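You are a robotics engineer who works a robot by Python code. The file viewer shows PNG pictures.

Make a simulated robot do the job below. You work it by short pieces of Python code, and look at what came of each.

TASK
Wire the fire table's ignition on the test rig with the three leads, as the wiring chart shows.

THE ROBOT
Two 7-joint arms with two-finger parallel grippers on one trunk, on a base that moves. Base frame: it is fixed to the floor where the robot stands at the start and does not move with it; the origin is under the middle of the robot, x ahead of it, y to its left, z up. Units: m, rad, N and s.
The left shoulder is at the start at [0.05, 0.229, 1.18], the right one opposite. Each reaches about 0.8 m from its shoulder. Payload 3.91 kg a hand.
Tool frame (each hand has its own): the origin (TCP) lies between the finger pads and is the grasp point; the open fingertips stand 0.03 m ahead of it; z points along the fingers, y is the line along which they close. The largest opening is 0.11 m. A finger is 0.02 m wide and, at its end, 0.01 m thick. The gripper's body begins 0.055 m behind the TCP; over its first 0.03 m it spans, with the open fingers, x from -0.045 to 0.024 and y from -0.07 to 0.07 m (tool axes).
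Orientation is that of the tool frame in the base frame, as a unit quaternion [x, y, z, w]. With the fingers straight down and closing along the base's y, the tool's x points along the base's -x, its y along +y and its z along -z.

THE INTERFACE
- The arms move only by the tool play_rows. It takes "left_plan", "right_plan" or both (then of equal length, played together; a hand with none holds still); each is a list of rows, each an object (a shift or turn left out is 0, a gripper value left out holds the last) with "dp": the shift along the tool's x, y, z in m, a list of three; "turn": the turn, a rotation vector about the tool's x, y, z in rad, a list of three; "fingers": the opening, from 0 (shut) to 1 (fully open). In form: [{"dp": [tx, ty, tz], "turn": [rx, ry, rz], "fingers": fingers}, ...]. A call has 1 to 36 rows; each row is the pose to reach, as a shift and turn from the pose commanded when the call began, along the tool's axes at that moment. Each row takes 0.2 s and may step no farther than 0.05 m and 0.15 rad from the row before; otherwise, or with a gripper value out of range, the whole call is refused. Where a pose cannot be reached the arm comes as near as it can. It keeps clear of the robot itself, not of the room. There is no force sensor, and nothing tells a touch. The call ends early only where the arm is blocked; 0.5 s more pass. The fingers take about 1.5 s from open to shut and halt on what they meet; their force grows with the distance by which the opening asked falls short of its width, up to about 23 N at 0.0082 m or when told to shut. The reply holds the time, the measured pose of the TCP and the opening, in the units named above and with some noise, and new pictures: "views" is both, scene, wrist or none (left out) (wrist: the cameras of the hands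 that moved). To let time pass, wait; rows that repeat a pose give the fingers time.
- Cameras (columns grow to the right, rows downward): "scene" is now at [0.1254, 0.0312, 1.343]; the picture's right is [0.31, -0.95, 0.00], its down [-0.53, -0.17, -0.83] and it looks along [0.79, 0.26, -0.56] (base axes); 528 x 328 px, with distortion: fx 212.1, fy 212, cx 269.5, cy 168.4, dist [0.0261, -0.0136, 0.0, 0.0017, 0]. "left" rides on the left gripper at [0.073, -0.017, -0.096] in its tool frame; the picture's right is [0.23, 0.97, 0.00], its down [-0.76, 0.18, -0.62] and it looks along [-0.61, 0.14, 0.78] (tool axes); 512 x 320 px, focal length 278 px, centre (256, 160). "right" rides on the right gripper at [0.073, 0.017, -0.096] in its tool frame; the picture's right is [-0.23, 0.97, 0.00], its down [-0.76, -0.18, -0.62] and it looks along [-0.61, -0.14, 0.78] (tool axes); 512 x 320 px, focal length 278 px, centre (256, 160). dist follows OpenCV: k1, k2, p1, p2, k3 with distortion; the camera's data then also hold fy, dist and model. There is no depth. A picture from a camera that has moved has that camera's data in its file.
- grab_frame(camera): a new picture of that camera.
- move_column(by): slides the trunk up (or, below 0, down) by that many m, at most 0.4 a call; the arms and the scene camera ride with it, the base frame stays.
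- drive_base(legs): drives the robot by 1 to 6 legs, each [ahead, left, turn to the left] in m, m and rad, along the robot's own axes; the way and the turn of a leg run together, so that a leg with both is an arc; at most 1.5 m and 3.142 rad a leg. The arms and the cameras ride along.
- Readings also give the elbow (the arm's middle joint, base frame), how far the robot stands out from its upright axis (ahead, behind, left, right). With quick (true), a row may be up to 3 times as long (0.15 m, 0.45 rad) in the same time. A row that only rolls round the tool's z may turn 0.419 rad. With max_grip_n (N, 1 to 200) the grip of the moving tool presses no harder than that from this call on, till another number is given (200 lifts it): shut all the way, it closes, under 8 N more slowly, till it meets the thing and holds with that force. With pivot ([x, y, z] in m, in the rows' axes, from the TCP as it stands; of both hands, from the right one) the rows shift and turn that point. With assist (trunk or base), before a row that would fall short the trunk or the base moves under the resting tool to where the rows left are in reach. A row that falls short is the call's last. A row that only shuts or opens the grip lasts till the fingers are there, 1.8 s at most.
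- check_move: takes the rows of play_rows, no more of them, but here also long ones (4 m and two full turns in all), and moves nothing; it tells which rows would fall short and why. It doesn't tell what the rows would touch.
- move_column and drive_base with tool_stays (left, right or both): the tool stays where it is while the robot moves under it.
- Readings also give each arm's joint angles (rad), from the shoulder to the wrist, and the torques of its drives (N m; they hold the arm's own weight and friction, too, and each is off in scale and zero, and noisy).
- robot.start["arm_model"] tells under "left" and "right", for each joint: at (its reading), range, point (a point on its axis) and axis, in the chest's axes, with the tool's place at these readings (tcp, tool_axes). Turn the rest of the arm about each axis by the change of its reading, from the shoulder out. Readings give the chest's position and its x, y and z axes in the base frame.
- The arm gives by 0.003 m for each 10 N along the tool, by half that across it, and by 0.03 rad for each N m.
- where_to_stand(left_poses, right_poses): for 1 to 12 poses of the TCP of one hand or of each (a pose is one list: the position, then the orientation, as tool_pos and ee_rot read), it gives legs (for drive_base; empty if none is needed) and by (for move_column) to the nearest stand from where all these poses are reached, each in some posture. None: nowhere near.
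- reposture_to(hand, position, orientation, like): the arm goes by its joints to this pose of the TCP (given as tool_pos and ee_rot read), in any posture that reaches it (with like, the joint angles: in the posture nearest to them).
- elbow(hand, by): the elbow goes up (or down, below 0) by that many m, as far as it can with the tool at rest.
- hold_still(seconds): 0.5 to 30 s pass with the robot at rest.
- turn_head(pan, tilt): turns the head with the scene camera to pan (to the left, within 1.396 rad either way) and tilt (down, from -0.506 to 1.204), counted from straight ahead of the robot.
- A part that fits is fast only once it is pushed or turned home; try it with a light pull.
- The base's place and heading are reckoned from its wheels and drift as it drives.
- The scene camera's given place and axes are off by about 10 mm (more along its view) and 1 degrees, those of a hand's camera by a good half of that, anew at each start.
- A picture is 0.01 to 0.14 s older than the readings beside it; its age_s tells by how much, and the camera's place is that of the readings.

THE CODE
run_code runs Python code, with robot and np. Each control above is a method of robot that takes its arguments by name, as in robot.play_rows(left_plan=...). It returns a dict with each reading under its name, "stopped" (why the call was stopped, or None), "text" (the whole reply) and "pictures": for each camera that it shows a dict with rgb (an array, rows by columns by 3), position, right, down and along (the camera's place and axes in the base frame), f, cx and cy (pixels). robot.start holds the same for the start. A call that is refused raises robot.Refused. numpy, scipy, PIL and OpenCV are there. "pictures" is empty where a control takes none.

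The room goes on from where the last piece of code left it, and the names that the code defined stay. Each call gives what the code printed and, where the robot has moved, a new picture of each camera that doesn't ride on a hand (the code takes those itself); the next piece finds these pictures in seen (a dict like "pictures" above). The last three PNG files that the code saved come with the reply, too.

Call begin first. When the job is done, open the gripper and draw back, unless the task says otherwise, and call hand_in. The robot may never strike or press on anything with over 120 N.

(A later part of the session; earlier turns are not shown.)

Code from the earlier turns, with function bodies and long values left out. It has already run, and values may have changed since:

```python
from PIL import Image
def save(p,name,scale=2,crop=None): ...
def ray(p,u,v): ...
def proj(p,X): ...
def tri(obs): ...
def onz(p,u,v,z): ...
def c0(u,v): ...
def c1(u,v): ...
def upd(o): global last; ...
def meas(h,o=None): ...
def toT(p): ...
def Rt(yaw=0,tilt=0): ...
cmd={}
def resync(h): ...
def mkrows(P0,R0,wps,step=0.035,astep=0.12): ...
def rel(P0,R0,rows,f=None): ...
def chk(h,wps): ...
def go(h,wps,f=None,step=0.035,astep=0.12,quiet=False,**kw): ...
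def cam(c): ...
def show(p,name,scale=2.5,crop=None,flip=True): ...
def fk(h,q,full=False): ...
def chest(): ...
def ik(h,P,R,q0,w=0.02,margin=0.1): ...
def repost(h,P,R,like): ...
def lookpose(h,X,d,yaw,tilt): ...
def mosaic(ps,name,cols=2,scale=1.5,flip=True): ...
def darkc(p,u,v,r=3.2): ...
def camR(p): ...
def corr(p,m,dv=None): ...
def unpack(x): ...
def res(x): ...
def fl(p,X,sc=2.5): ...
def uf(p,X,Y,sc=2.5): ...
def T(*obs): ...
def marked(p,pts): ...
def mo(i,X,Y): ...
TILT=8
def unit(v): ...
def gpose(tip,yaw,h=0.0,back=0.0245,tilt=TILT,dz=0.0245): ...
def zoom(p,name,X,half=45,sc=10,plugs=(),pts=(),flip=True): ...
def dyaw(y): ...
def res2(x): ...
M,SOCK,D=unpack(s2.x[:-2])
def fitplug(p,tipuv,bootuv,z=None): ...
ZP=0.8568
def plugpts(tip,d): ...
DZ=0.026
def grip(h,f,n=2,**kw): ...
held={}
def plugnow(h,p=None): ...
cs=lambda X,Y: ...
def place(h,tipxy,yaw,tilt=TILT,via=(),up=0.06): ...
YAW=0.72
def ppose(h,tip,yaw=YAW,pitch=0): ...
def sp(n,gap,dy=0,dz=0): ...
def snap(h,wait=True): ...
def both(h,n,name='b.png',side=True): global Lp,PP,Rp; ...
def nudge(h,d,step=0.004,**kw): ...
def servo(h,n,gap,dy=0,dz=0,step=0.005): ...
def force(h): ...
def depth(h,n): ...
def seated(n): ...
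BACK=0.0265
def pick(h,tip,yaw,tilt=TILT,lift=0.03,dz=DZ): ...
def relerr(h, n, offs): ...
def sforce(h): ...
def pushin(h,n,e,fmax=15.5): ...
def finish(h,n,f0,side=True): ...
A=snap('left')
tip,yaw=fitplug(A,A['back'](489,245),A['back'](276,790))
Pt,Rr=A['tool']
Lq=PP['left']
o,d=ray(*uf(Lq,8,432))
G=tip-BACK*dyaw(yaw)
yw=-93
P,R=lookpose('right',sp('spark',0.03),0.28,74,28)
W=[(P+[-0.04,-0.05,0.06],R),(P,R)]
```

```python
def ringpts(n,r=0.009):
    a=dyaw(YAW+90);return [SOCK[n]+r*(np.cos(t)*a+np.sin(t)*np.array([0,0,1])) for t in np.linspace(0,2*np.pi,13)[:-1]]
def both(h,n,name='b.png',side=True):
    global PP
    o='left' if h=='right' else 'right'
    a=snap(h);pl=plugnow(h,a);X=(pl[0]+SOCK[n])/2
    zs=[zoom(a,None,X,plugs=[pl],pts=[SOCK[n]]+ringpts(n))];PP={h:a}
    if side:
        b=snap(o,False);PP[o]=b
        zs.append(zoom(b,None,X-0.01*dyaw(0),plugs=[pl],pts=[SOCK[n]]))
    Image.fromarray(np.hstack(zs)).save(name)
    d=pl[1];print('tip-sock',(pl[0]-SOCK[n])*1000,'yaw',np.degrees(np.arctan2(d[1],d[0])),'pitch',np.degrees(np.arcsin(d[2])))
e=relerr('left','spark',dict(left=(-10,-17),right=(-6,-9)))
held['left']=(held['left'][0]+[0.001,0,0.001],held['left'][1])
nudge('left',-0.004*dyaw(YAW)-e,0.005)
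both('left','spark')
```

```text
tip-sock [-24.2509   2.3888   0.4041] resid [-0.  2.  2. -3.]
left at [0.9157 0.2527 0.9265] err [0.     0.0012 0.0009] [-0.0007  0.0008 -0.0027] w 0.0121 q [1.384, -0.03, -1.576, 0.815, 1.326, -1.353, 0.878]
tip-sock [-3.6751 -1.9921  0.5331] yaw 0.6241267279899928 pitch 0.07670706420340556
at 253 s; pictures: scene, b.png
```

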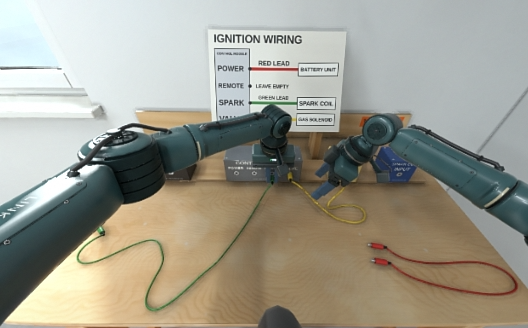

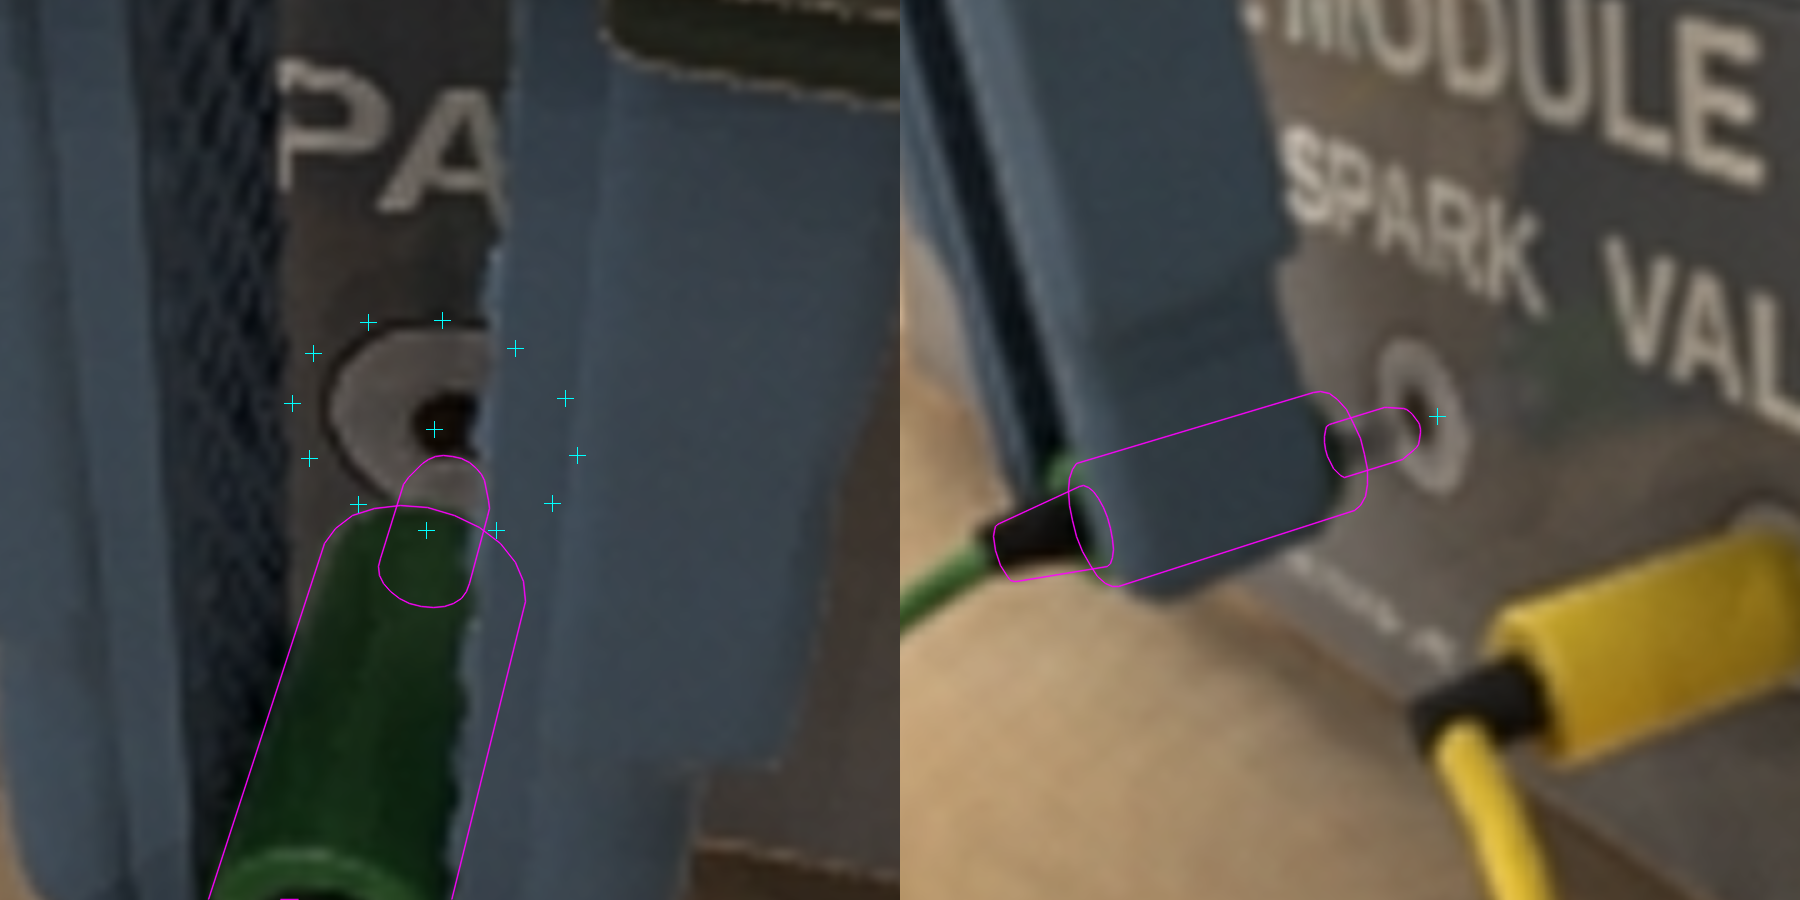

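```python
e=relerr('left','spark',dict(left=(457-434,430-429),right=(1423-1437+16,415-416+6)))
f0=pushin('left','spark',e)
both('left','spark')
```

```text
tip-sock [-3.3768 -0.5704  0.1971] resid [-1.  3.  3. -3.]
cmd 2.0 [-0.982  -0.333   0.1063] 1.9
cmd 6.0 [ 2.061  -0.3977  0.3264] 5.0
cmd 9.0 [ 2.6019 -0.6065 -0.3625] 8.3
cmd 11.0 [ 7.1575 -0.7738  1.2615] 8.6
cmd 13.0 [ 7.839  -2.0309  0.3852] 8.8
cmd 15.0 [ 8.127  -2.0766  0.3891] 11.2
cmd 17.0 [ 8.9271 -1.7667  0.4339] 15.9
tip-sock [ 8.9633 -1.7341  0.3808] yaw 0.6301315831101691 pitch -0.8293231350003099
at 259 s; pictures: scene, b.png
```

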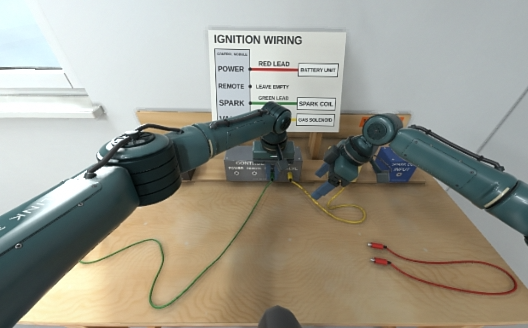

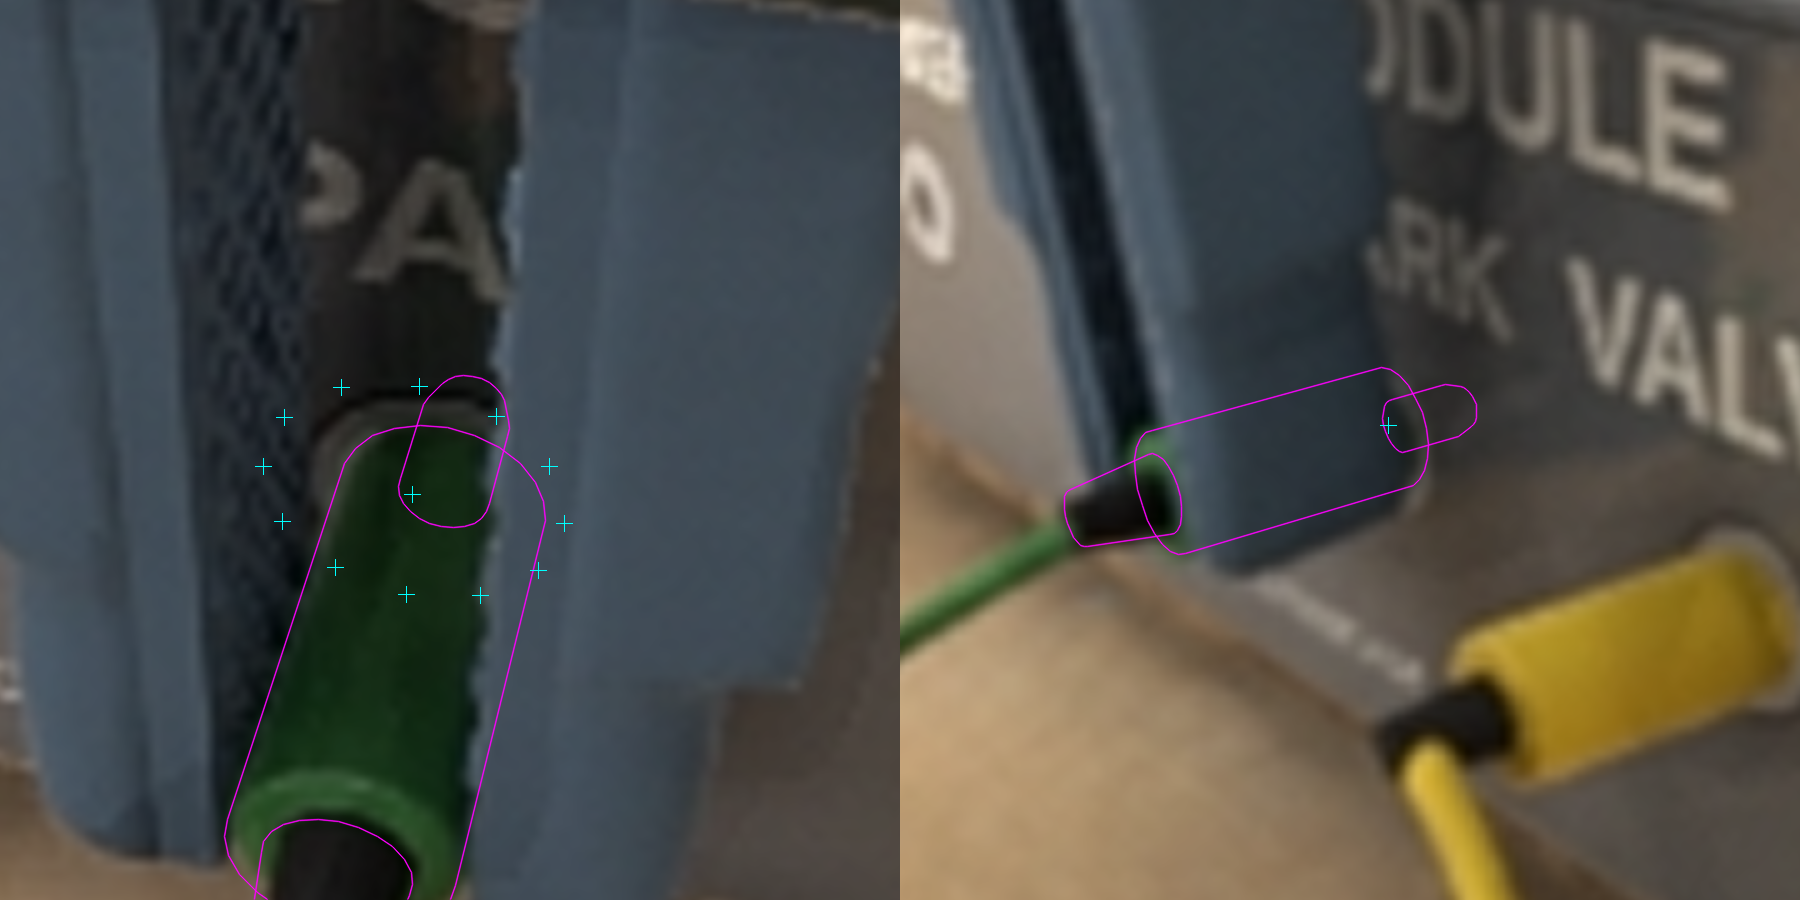

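```python
finish('left','spark',f0)
```

```text
unload [ 7.596  -0.7666  0.9435] 1.5
pull [ 7.1192 -0.769   0.2267] -4.4
press [ 8.5338 -1.1577  0.5331] 11.8
rest 4.3
left width 0.028 None
left at [0.9194 0.2522 0.9609] err [0.0015 0.     0.0005] [ 0.0009 -0.0034 -0.0026] w 0.028 q [1.442, -0.017, -1.564, 0.846, 1.356, -1.4, 0.885]
at 264 s; pictures: scene, b.png
```

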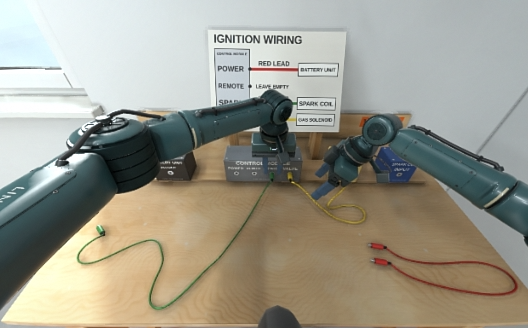

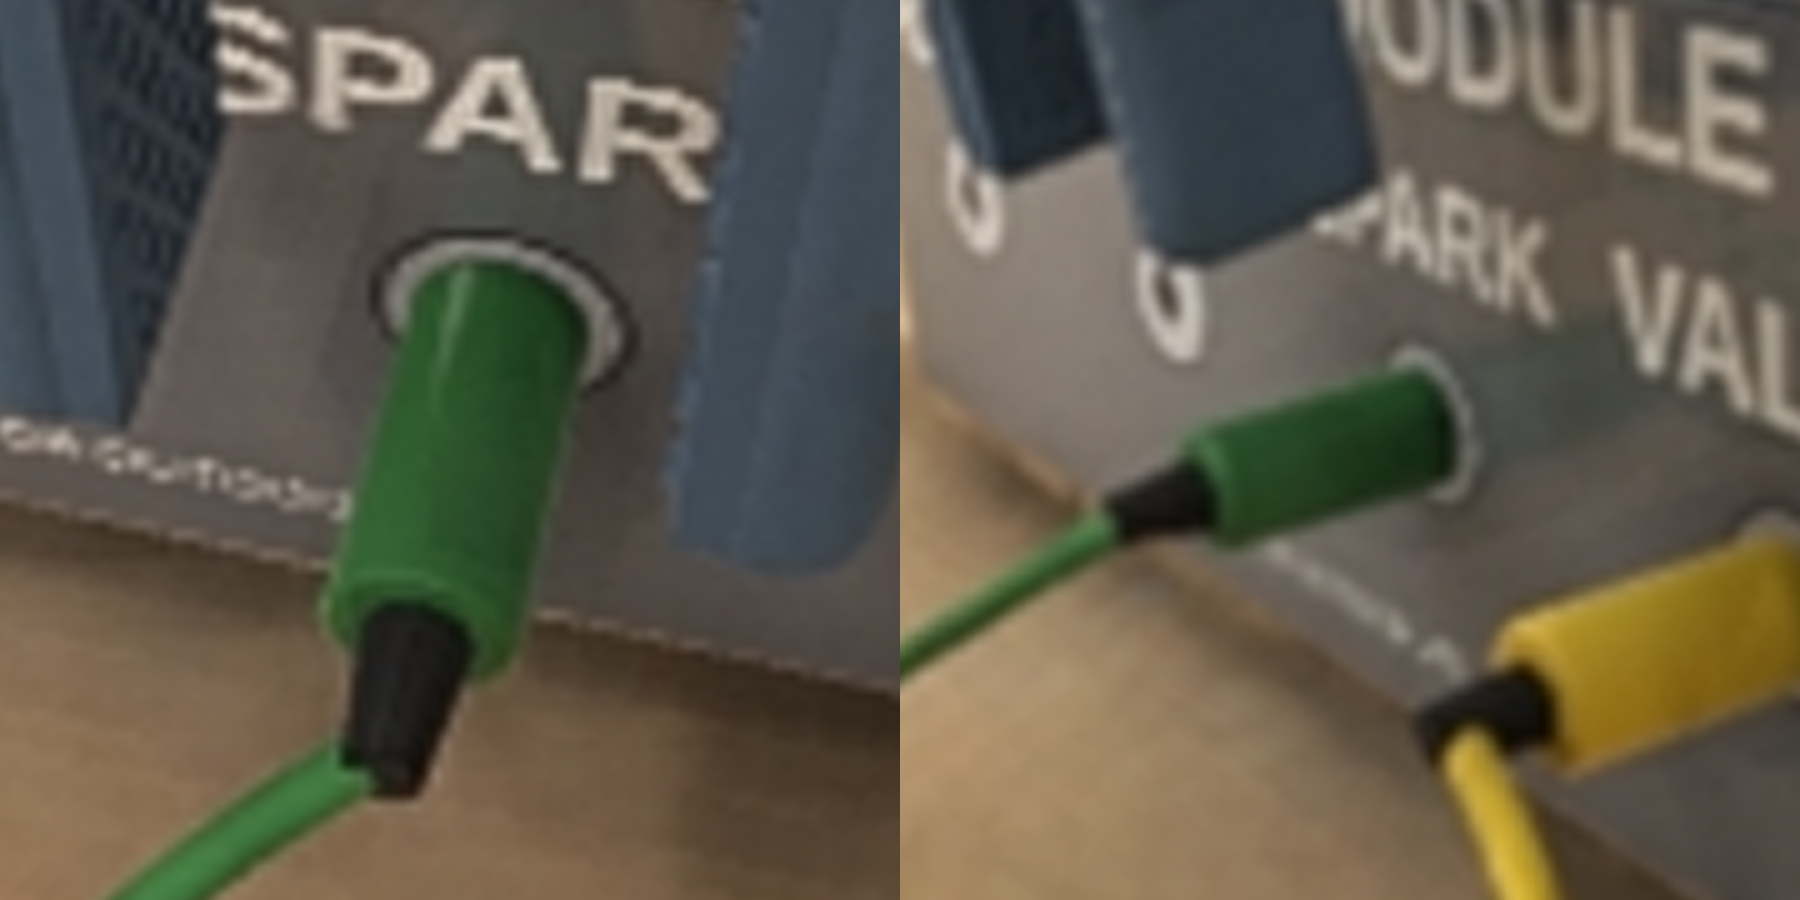

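```python
go('right',[([0.80,0.05,1.04],Rt(60,20)),([0.72,-0.12,1.06],Rt(0,8))])
go('left',[([0.86,0.30,1.03],Rt(0,8)),([0.76,0.62,1.02],Rt(-70,0))])
Sc=cam('scene');show(Sc,'s.png',10,(70,200,140,270),False)
tip=np.array([0.78,0.72,ZP]);yaw=50
G=tip-0.023*dyaw(yaw);R=Rt(yaw-180,0);P=G+[0,0,0.026+0.045]
print(chk('left',[(P,R)]));go('left',(P,R),f=0.3)
A=snap('left');zoom(A,'b.png',tip-0.02*dyaw(yaw),plugs=[(tip,dyaw(yaw))])
```

```text
right at [ 0.72   -0.1196  1.0595] err [-0.      0.0004 -0.0005] [ 0.0002  0.0009 -0.0042] w 0.0771 q [1.063, 1.419, -0.904, 2.04, 1.501, -1.635, 0.599]
left at [0.7621 0.6208 1.0208] err [0.0021 0.0008 0.0008] [ 0.0026  0.003  -0.0007] w 0.028 q [1.431, 1.201, -1.41, 1.806, 1.529, -1.614, -0.627]
every row is in reach
left at [0.7648 0.7026 0.9286] err [-0.0005  0.0003  0.0008] [ 0.005   0.0039 -0.0007] w 0.0326 q [1.244, 1.258, -1.459, 1.59, 1.463, -1.379, -1.937]
at 273 s; pictures: scene, s.png, b.png
```

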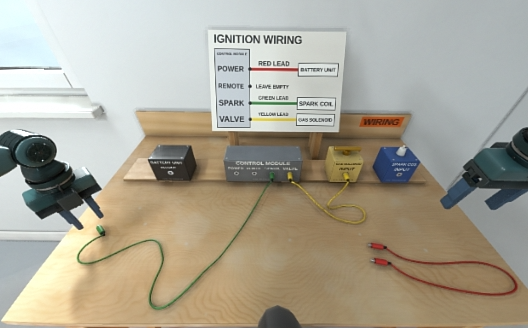

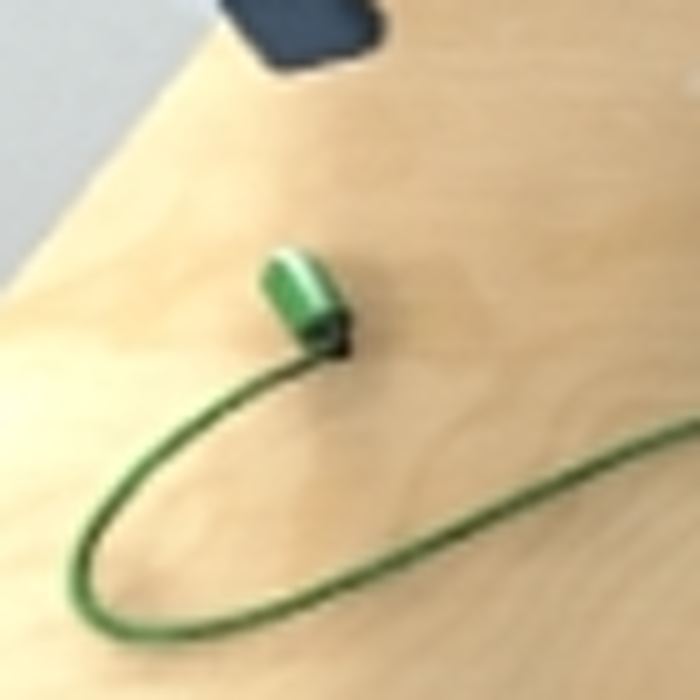

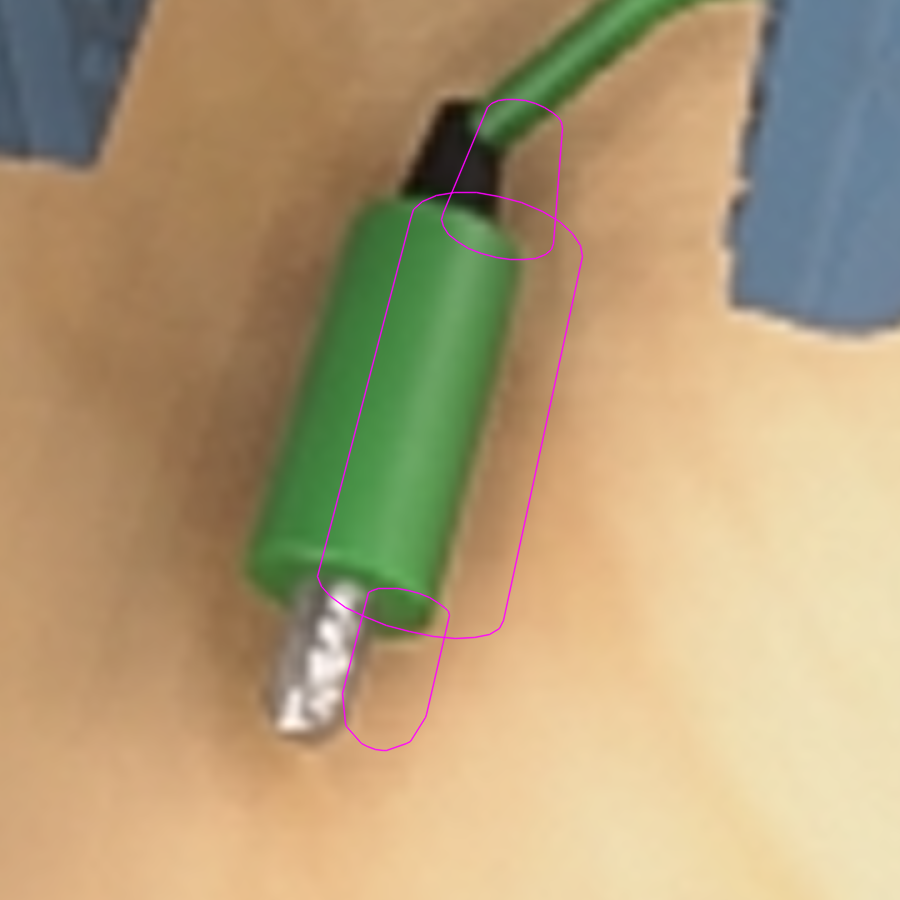

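```python
tip,yaw=fitplug(A,A['back'](309,703),A['back'](470,122))
G=tip-0.0225*dyaw(yaw);R=Rt(yaw-180,0);P=G+[0,0,0.0255]
go('left',(P+[0,0,0.015],R),quiet=True);go('left',(P,R),step=0.008);grip('left',0)
W=[(P+[0,0,0.05],R),([0.72,0.64,1.02],Rt(-80,0)),([0.68,0.48,1.07],Rt(0,0))]
print(chk('left',W+[([0.68,0.30,1.04],Rt(60,0)),([0.70,0.17,0.93],Rt(80,0))]))
go('left',W,step=0.025,astep=0.1)
```

```text
len 0.0422847871060596 yaw 48.820188975723475 tip [0.7842 0.7178 0.8568]
left at [0.7685 0.7023 0.884 ] err [-0.0009  0.0014  0.0017] [-0.     -0.     -0.0007] w 0.0326 q [1.162, 1.21, -1.48, 1.52, 1.438, -1.272, -1.97]
left width 0.0117 None
left hand would fall short: row 11, 12, 13 (row 11: joint 7 at its end (1 is at the shoulder); short by 0.007 m and 0.646 rad; another posture of the arm reaches the last pose; with assist the robot looks for a place from which the rows are in reach)
left at [0.6795 0.4826 1.0709] err [-0.0005  0.0026  0.0009] [-0.0024 -0.0038 -0.0047] w 0.0117 q [1.408, 1.019, -1.213, 2.217, 1.632, -1.794, 1.18]
at 282 s; pictures: scene
```

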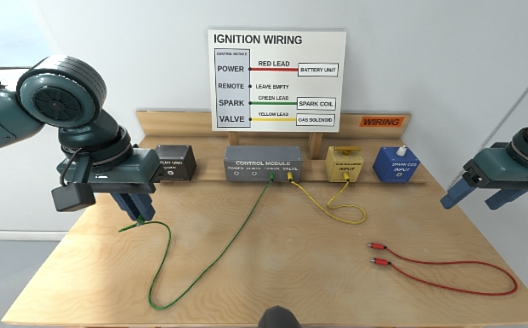

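```python
for xy in [(0.70,0.20),(0.74,0.18),(0.77,0.17)]:
    for yw in (60,70,80):
        print(xy,yw,chk('left',[([0.69,0.33,1.04],Rt(35,0)),([*xy,0.96],Rt(yw-10,0)),([*xy,0.883],Rt(yw,0))])[:90])
    for yw in (-90,-100,-110):
        print(xy,yw,chk('right',[([*xy,0.98],Rt(yw+20,8)),([*xy,0.883],Rt(yw,8))])[:90])
```

```text
(0.7, 0.2) 60 every row is in reach
(0.7, 0.2) 70 every row is in reach
(0.7, 0.2) 80 every row is in reach
(0.7, 0.2) -90 every row is in reach
(0.7, 0.2) -100 every row is in reach
(0.7, 0.2) -110 right hand would fall short: row 5 (row 5: joint 3, 7 at its end (1 is at the shoulder); s
(0.74, 0.18) 60 every row is in reach
(0.74, 0.18) 70 every row is in reach
(0.74, 0.18) 80 every row is in reach
(0.74, 0.18) -90 every row is in reach
(0.74, 0.18) -100 every row is in reach
(0.74, 0.18) -110 every row is in reach
(0.77, 0.17) 60 every row is in reach
(0.77, 0.17) 70 every row is in reach
(0.77, 0.17) 80 every row is in reach
(0.77, 0.17) -90 every row is in reach
(0.77, 0.17) -100 every row is in reach
(0.77, 0.17) -110 every row is in reach
at 282 s; pictures: scene
```

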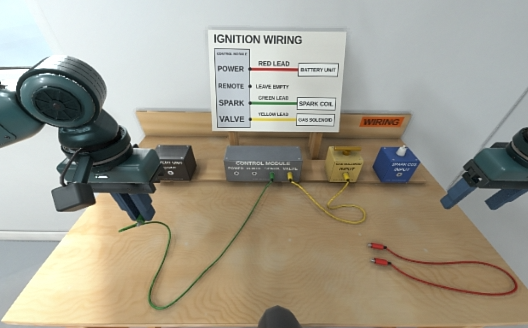

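```python
ok=go('left',[([0.70,0.33,1.03],Rt(35,0)),([0.74,0.18,0.95],Rt(72,0)),([0.74,0.18,0.90],Rt(83,0))],step=0.025,astep=0.1)
if ok:
    go('left',([0.74,0.18,0.8825],Rt(83,0)),step=0.008);grip('left',0.3)
    go('left',[([0.74,0.18,0.95],Rt(83,0)),([0.72,0.35,1.06],Rt(30,5)),([0.72,0.56,1.06],Rt(-20,10))])
Sc=cam('scene');show(Sc,'s.png',4,(100,130,430,328),False)
```

```text
left at [0.7406 0.1828 0.8999] err [ 0.0006  0.0028 -0.0001] [ 0.0012 -0.0016  0.0026] w 0.0117 q [1.239, 0.005, -1.569, 1.388, 1.243, -1.513, 2.838]
left at [0.7415 0.1814 0.8841] err [0.0015 0.0014 0.0016] [ 0.0007 -0.0044 -0.0002] w 0.0117 q [1.225, -0.005, -1.602, 1.358, 1.236, -1.473, 2.827]
left width 0.0325 None
left at [0.7194 0.5611 1.0616] err [-0.0006  0.0011  0.0016] [ 0.0026 -0.001  -0.0005] w 0.0325 q [1.424, 1.283, -1.299, 2.15, 1.522, -1.552, 0.504]
at 291 s; pictures: scene, s.png
```

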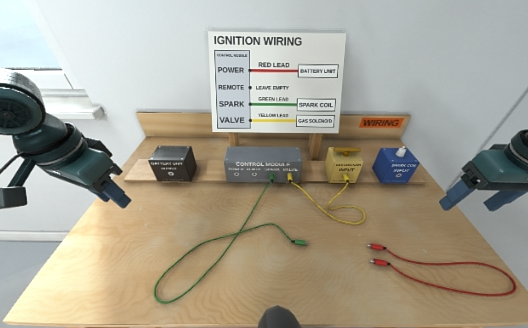

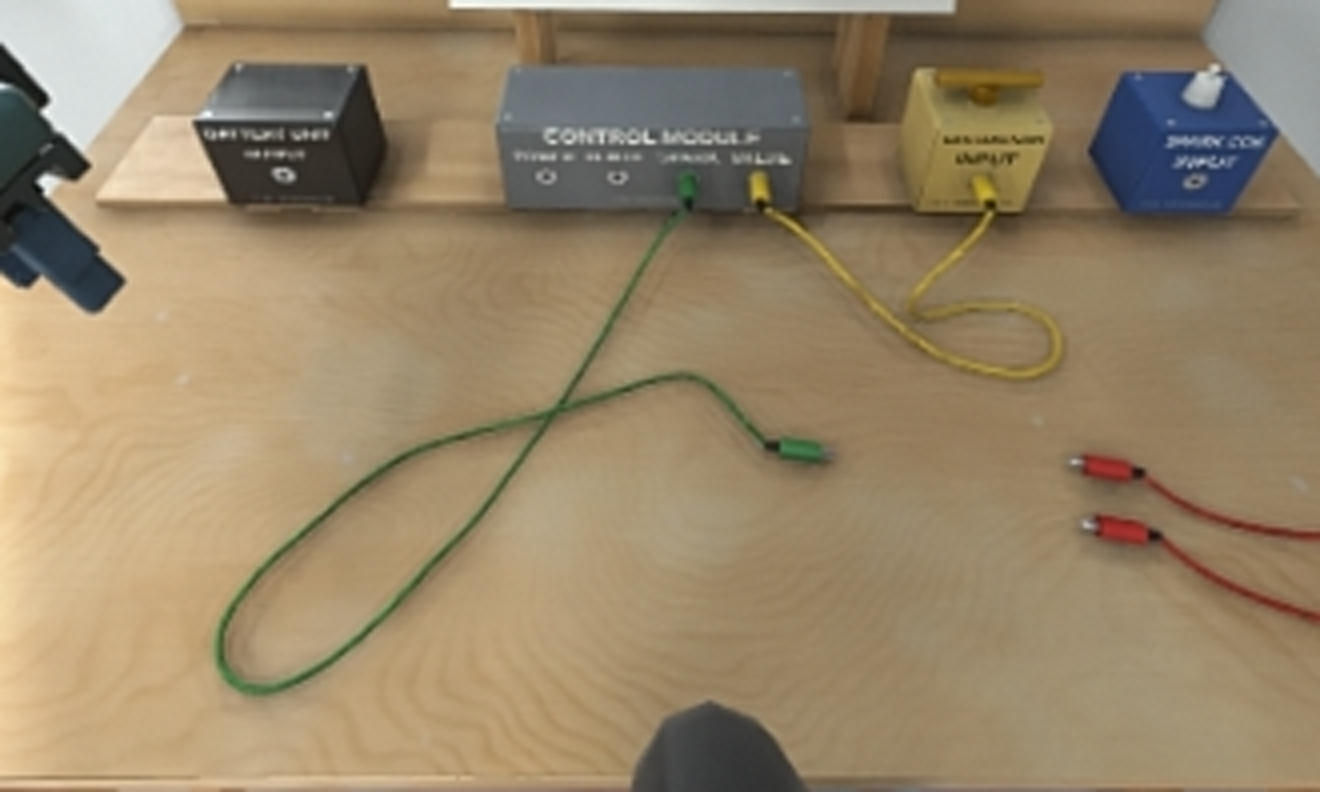

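```python
tip,yaw=fitplug(Sc,(Sc,100+828/4-.4,130+455/4-.4),(Sc,100+766/4-.4,130+446/4-.4))
P,R=gpose(tip,yaw,0.04,BACK,TILT,DZ);print(P)
W=[([0.74,0.12,1.0],Rt(-70,8)),(P,R)]
print(chk('right',W));go('right',W,f=0.3)
A=snap('right');zoom(A,'b.png',tip-0.02*dyaw(yaw),plugs=[(tip,dyaw(yaw))])
```

```text
len 0.04019620780048041 yaw -98.49053275118294 tip [0.7373 0.1641 0.8568]
[0.7418 0.1938 0.9225]
every row is in reach
right at [0.7419 0.195  0.9234] err [0.0001 0.0012 0.0009] [ 0.0009  0.0004 -0.0066] w 0.0329 q [1.122, 0.372, -1.358, 1.721, 1.147, -1.806, 3.011]
at 295 s; pictures: scene, b.png
```

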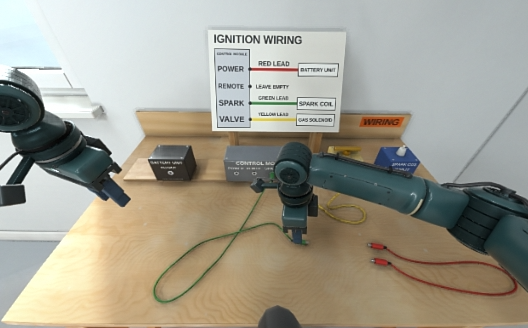

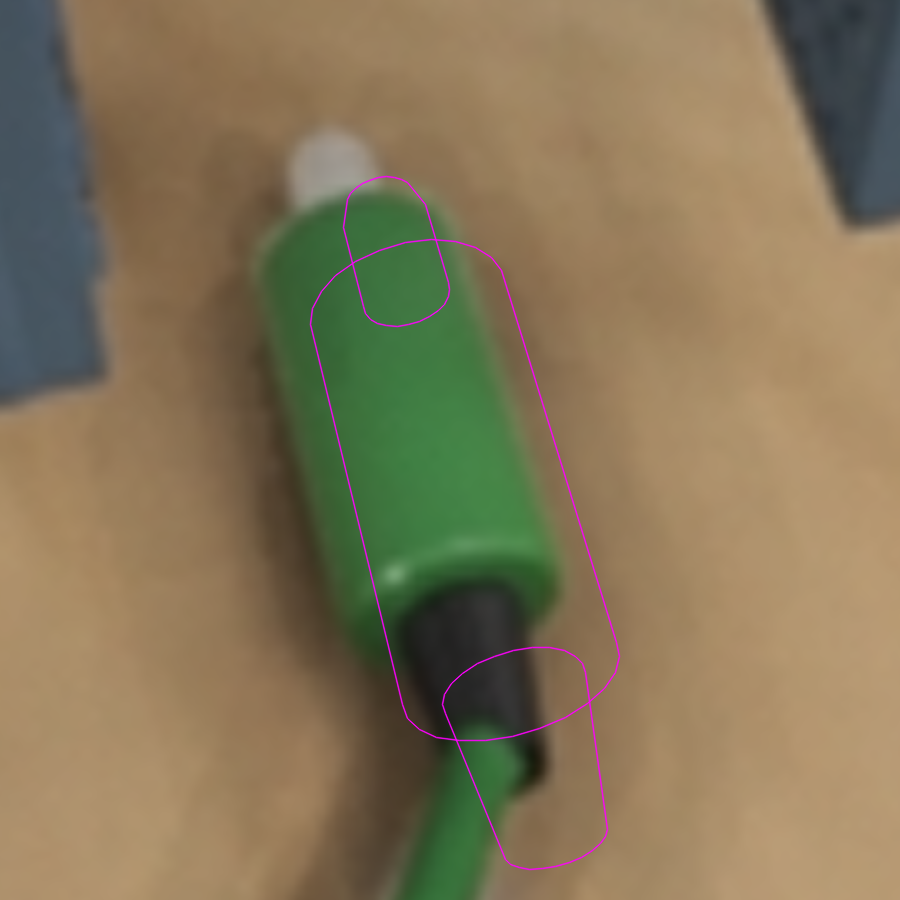

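```python
tip,yaw=fitplug(A,A['back'](332,170),A['back'](498,762))
G=tip-BACK*dyaw(yaw);yw=-95
pick('right',G+BACK*dyaw(yw),yw)
W=[([0.72,0.16,1.0],Rt(-80,8)),([0.74,0.02,1.12],Rt(-40,8))]
go('right',W,step=0.02,astep=0.1)
```

```text
len 0.04197746069521983 yaw -97.67938755646738 tip [0.7391 0.1591 0.8568]
right at [0.7436 0.1901 0.8823] err [0.0006 0.0012 0.0003] [-0.0017  0.0024 -0.0039] w 0.0329 q [1.066, 0.38, -1.407, 1.681, 1.073, -1.723, 2.92]
right width 0.0119 None
in tool (array([-0.0262,  0.    ,  0.0297]), array([-0.9903,  0.    ,  0.1392]))
right at [0.7427 0.1889 0.9125] err [-0.0002  0.     -0.    ] [-0.0006  0.0008 -0.0038] w 0.0115 q [1.101, 0.391, -1.365, 1.726, 1.117, -1.787, 2.936]
right at [0.739  0.0197 1.1207] err [-0.001  -0.0003  0.0007] [-0.001  -0.0026 -0.0011] w 0.0118 q [1.587, 0.962, -1.26, 2.033, 1.581, -1.881, 1.759]
at 302 s; pictures: scene
```

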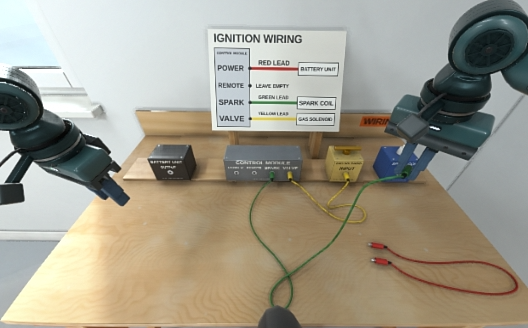

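```python
W=[([0.82,-0.13,1.10],Rt(0,8)),ppose('right',sp('coil',0.07,0,0.04)),ppose('right',sp('coil',0.025))]
print(chk('right',W));go('right',W,step=0.02,astep=0.1)
for d in (0.30,0.36,0.42):
    P,R=lookpose('left',sp('coil',0.03),d,-74,38);print(P,chk('left',[([0.8,0.3,1.05],Rt(-60,25)),(P,R)])[:120])
```

```text
every row is in reach
right at [ 0.9017 -0.1478  0.9245] err [ 0.0008 -0.0001 -0.0008] [-0.0049 -0.0008 -0.003 ] w 0.0118 q [1.297, 0.887, -1.449, 1.112, 1.421, -1.276, 0.223]
[0.8547 0.0107 0.9406] every row is in reach
[0.8307 0.0638 0.9549] every row is in reach
[0.8068 0.1169 0.9693] every row is in reach
at 307 s; pictures: scene
```

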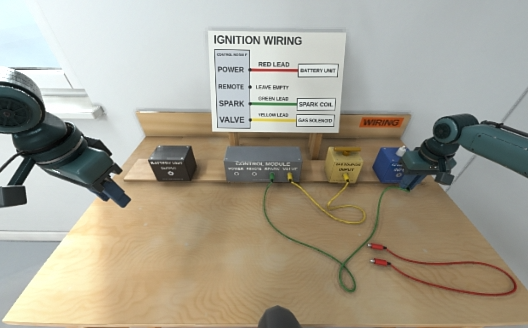

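```python
P,R=lookpose('left',sp('coil',0.03),0.34,-76,34);print(P)
W=[([0.78,0.3,1.05],Rt(-60,25)),(P+[-0.02,0.04,0.04],R),(P,R)];print(chk('left',W))
go('left',W,f=0.6)
both('right','coil')
```

```text
[0.8465 0.0451 0.9647]
every row is in reach
left at [0.8477 0.0438 0.9648] err [ 0.0012 -0.0013  0.0001] [ 0.0004 -0.0003 -0.0043] w 0.0656 q [1.279, -0.234, -1.403, 0.855, 1.382, -0.99, -0.323]
tip-sock [-23.6764  -0.116   -0.8433] yaw 0.6705255858373327 pitch 0.1112924846689702
at 311 s; pictures: scene, b.png
```

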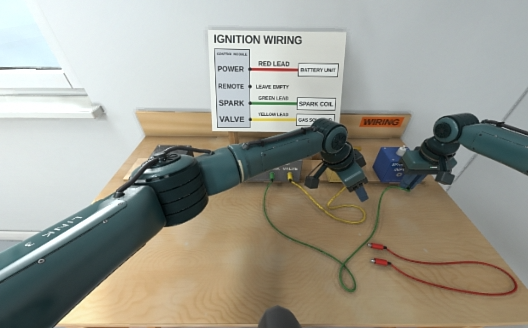

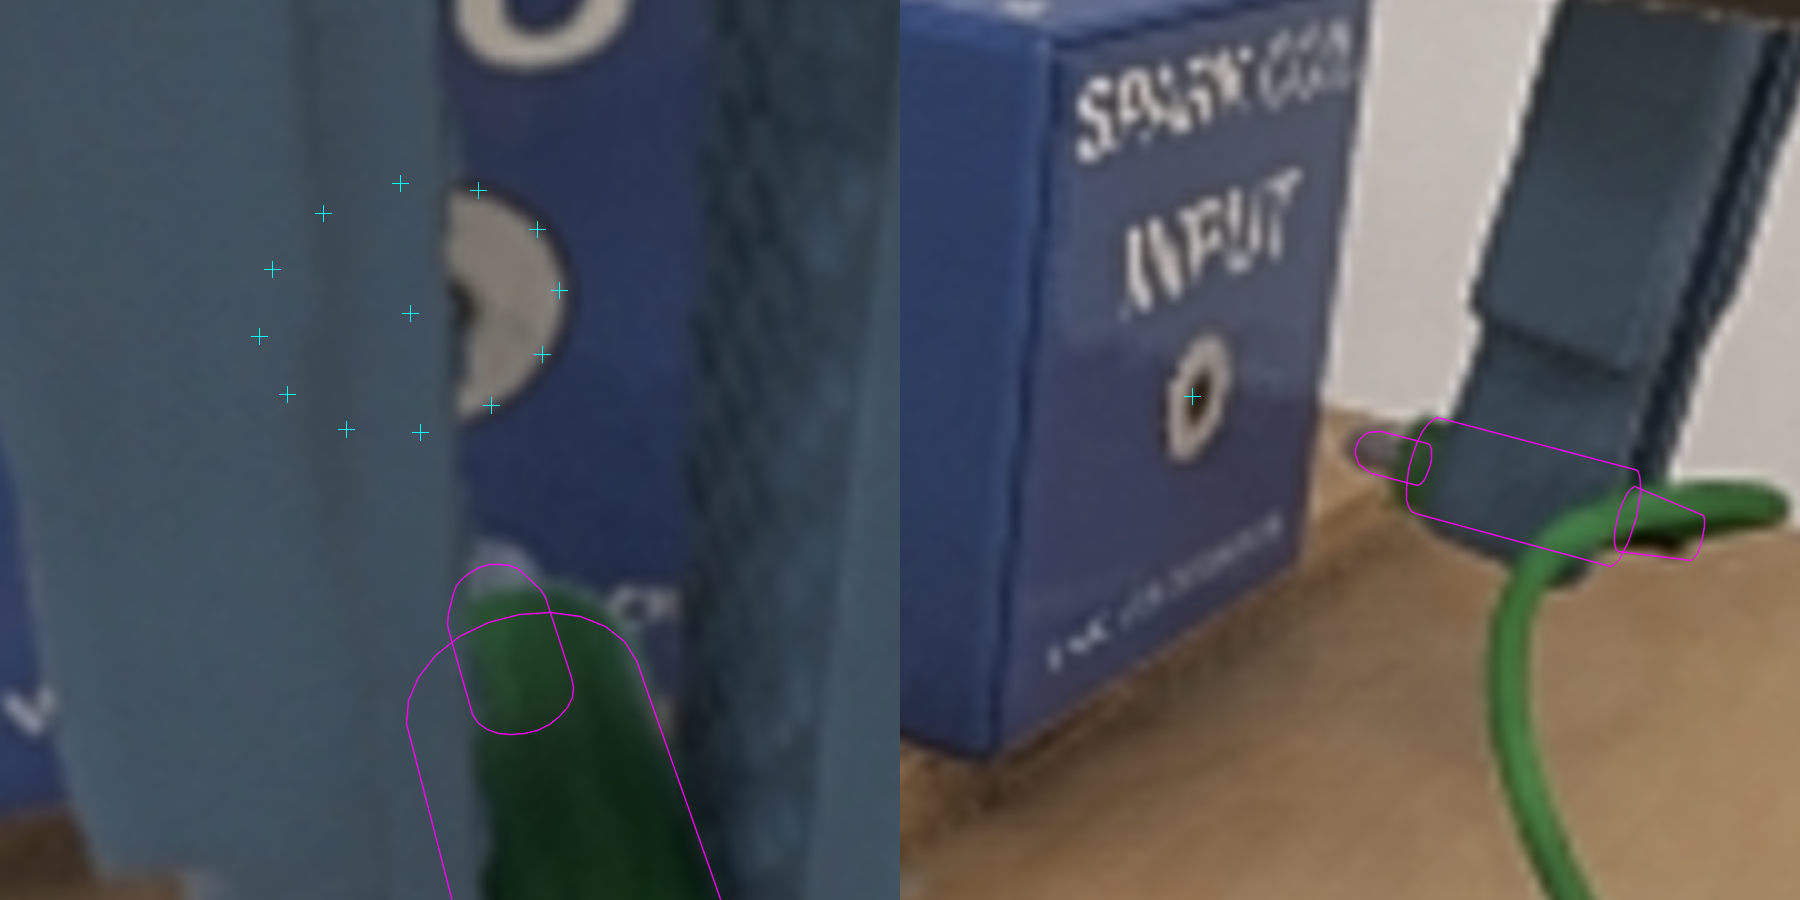

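```python
e=relerr('right','coil',dict(right=(23,24),left=(17,5)))
held['right']=(held['right'][0]+[-0.0016,0,-0.0003],held['right'][1])
nudge('right',-0.004*dyaw(YAW)-e,0.005)
both('right','coil')
```

```text
tip-sock [-21.7442   0.8947  -0.327 ] resid [-0. -1. -1.  1.]
right at [ 0.9195 -0.1487  0.9254] err [ 0.0008 -0.0001 -0.0002] [-0.0049 -0.0008 -0.003 ] w 0.0118 q [1.332, 0.824, -1.478, 0.995, 1.454, -1.274, 0.169]
tip-sock [-4.5965 -1.5439  0.2575] yaw 0.6708610950406657 pitch 0.18895329857066837
at 313 s; pictures: scene, b.png
```

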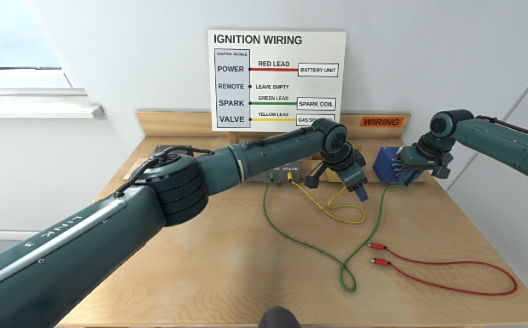

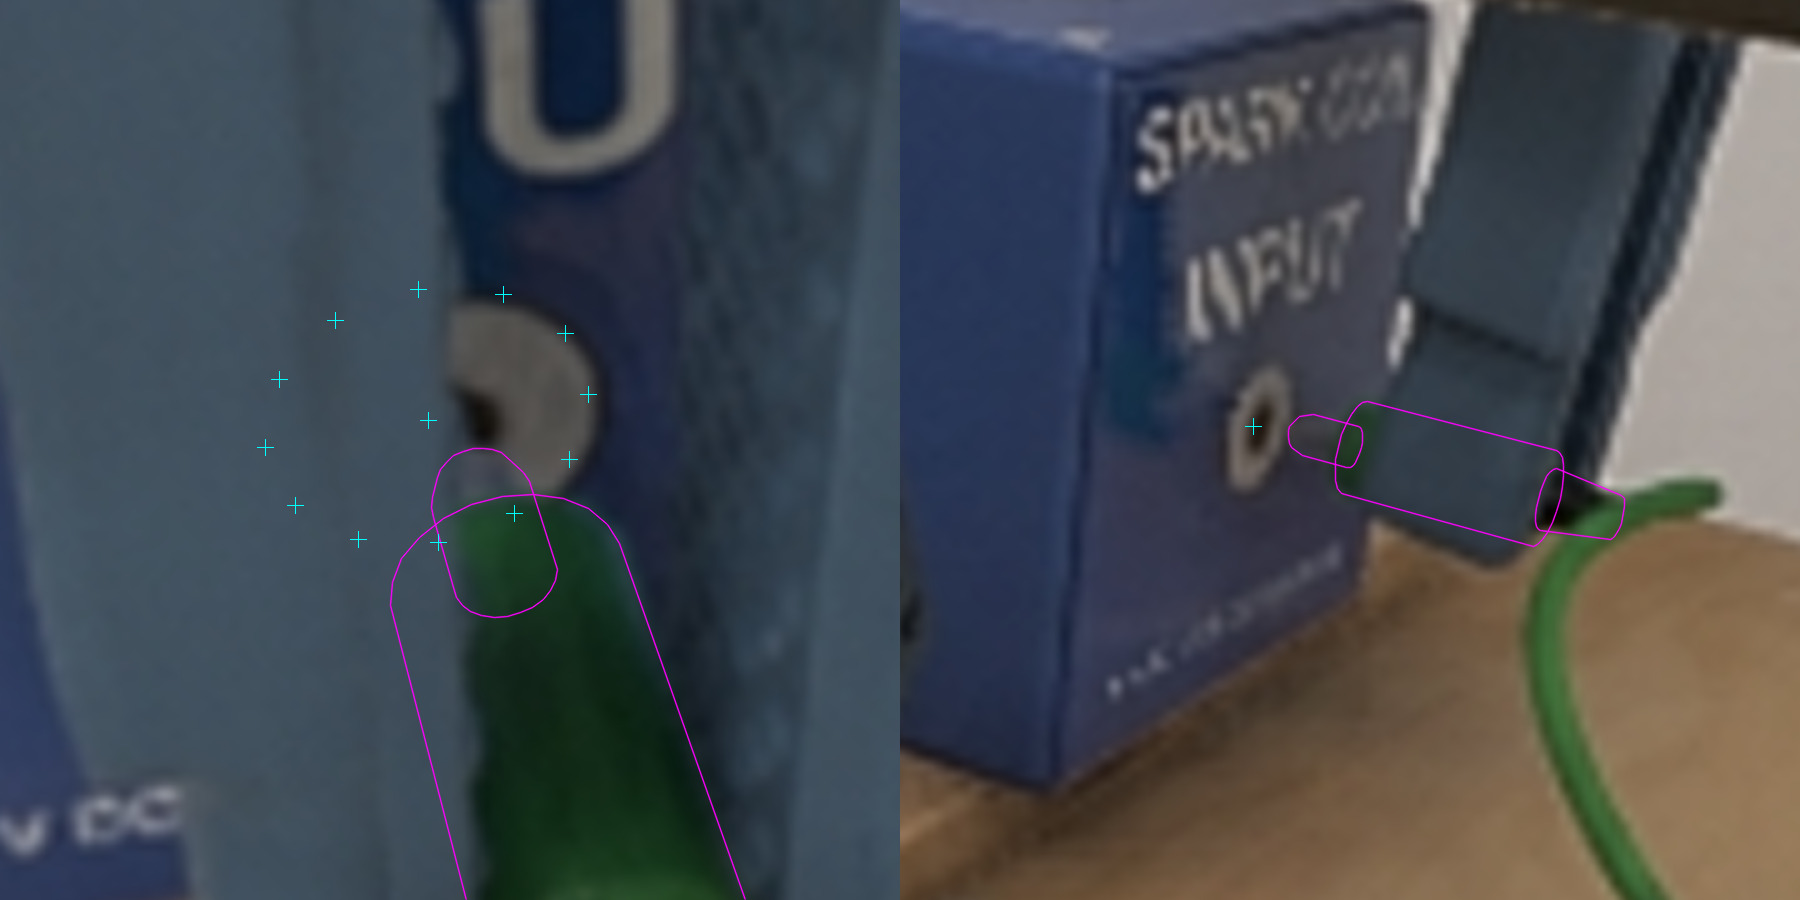

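```python
e=relerr('right','coil',dict(right=(22+3,3),left=(7-2,2)))
f0=pushin('right','coil',e)
both('right','coil')
```

```text
tip-sock [-4.5503 -0.2091  0.7191] resid [-0.  0. -0. -1.]
cmd 2.0 [ 0.336  -1.5451 -1.2483] 1.2
cmd 6.0 [ 3.969  -0.0786 -0.3114] 6.2
cmd 9.0 [ 3.8525  0.1599 -0.2245] 9.6
cmd 11.0 [ 7.3917 -1.3097  0.6595] 9.1
cmd 13.0 [ 8.3831 -1.7993  0.1167] 9.4
cmd 15.0 [ 8.7615  0.3313 -0.2594] 13.5
cmd 17.0 [ 9.8555 -0.3397 -0.1058] 18.2
tip-sock [ 9.8577 -0.3521 -0.2055] yaw 0.6490453151562874 pitch -1.1067474288031836
at 319 s; pictures: scene, b.png
```

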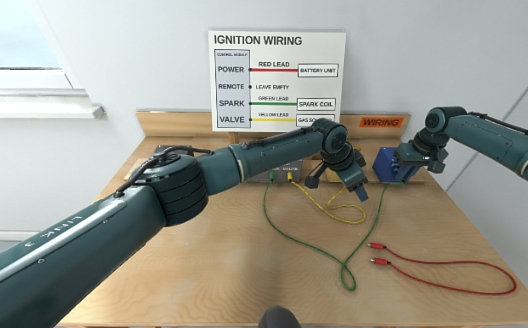

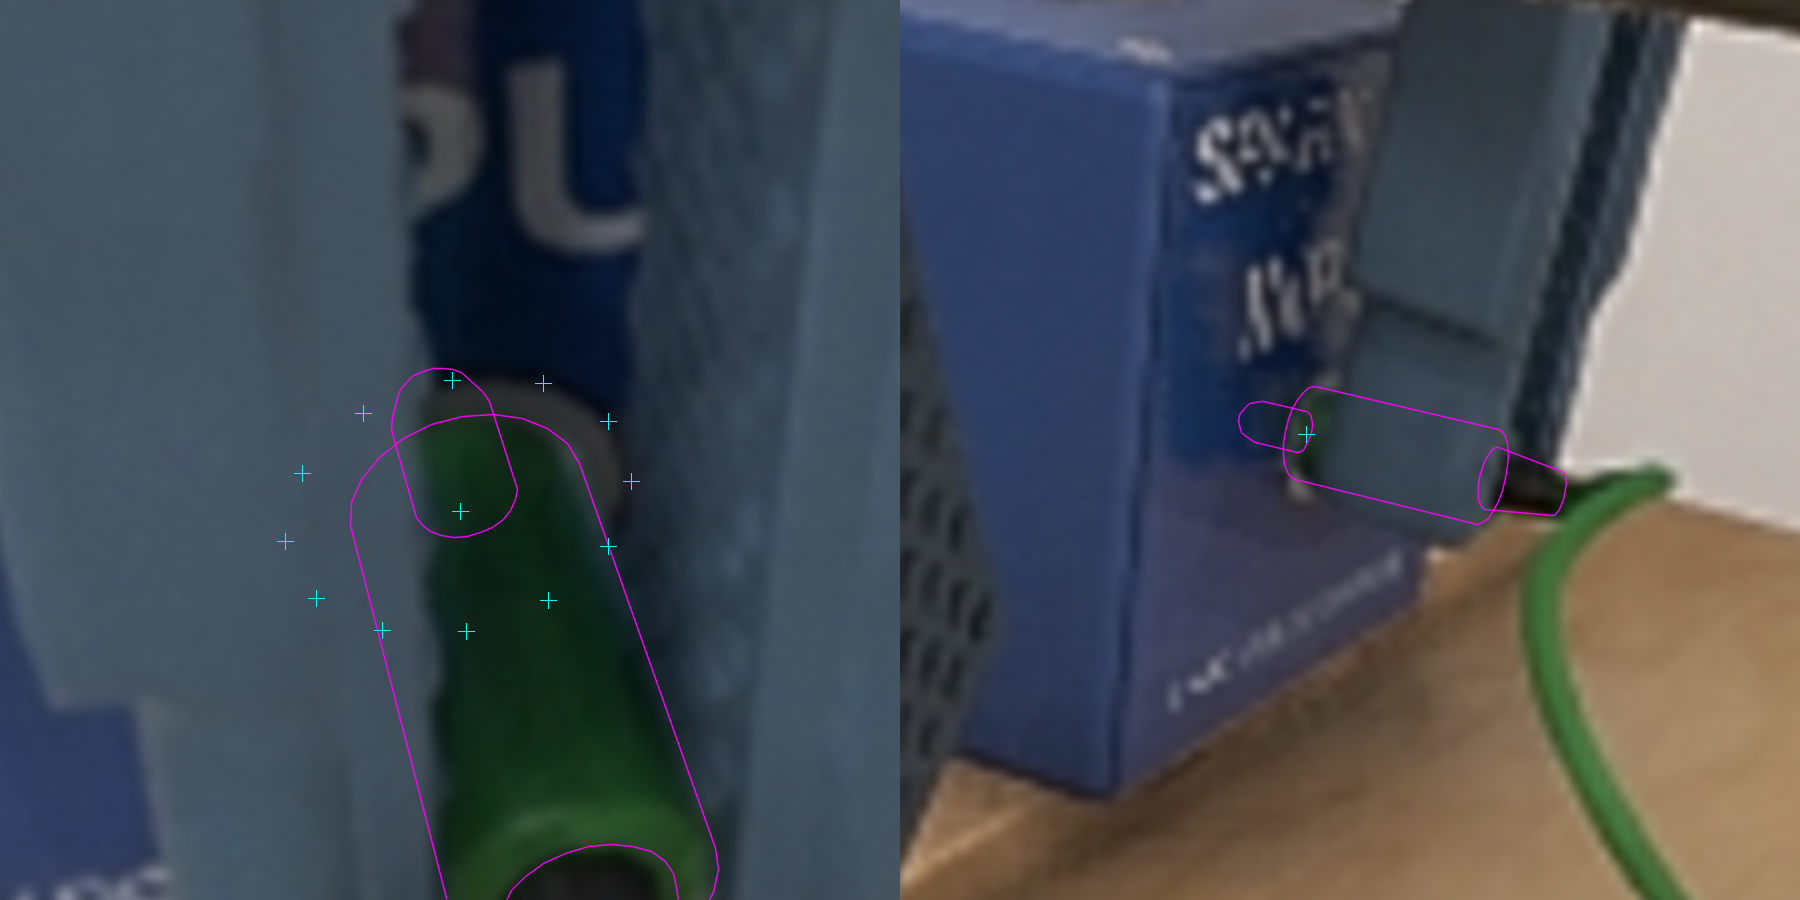

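```python
finish('right','coil',f0)
```

```text
unload [ 8.7273 -1.0001 -0.1631] -1.6
pull [ 8.6357 -0.1723 -0.0174] -4.9
press [ 9.641  -0.9428 -0.3523] 13.2
rest 3.0
right width 0.0277 None
right at [ 0.9233 -0.1487  0.9605] err [ 0.002  -0.0004  0.0006] [-0.0047  0.0032 -0.001 ] w 0.0277 q [1.379, 0.827, -1.44, 1.005, 1.44, -1.358, 0.171]
at 325 s; pictures: scene, b.png
```

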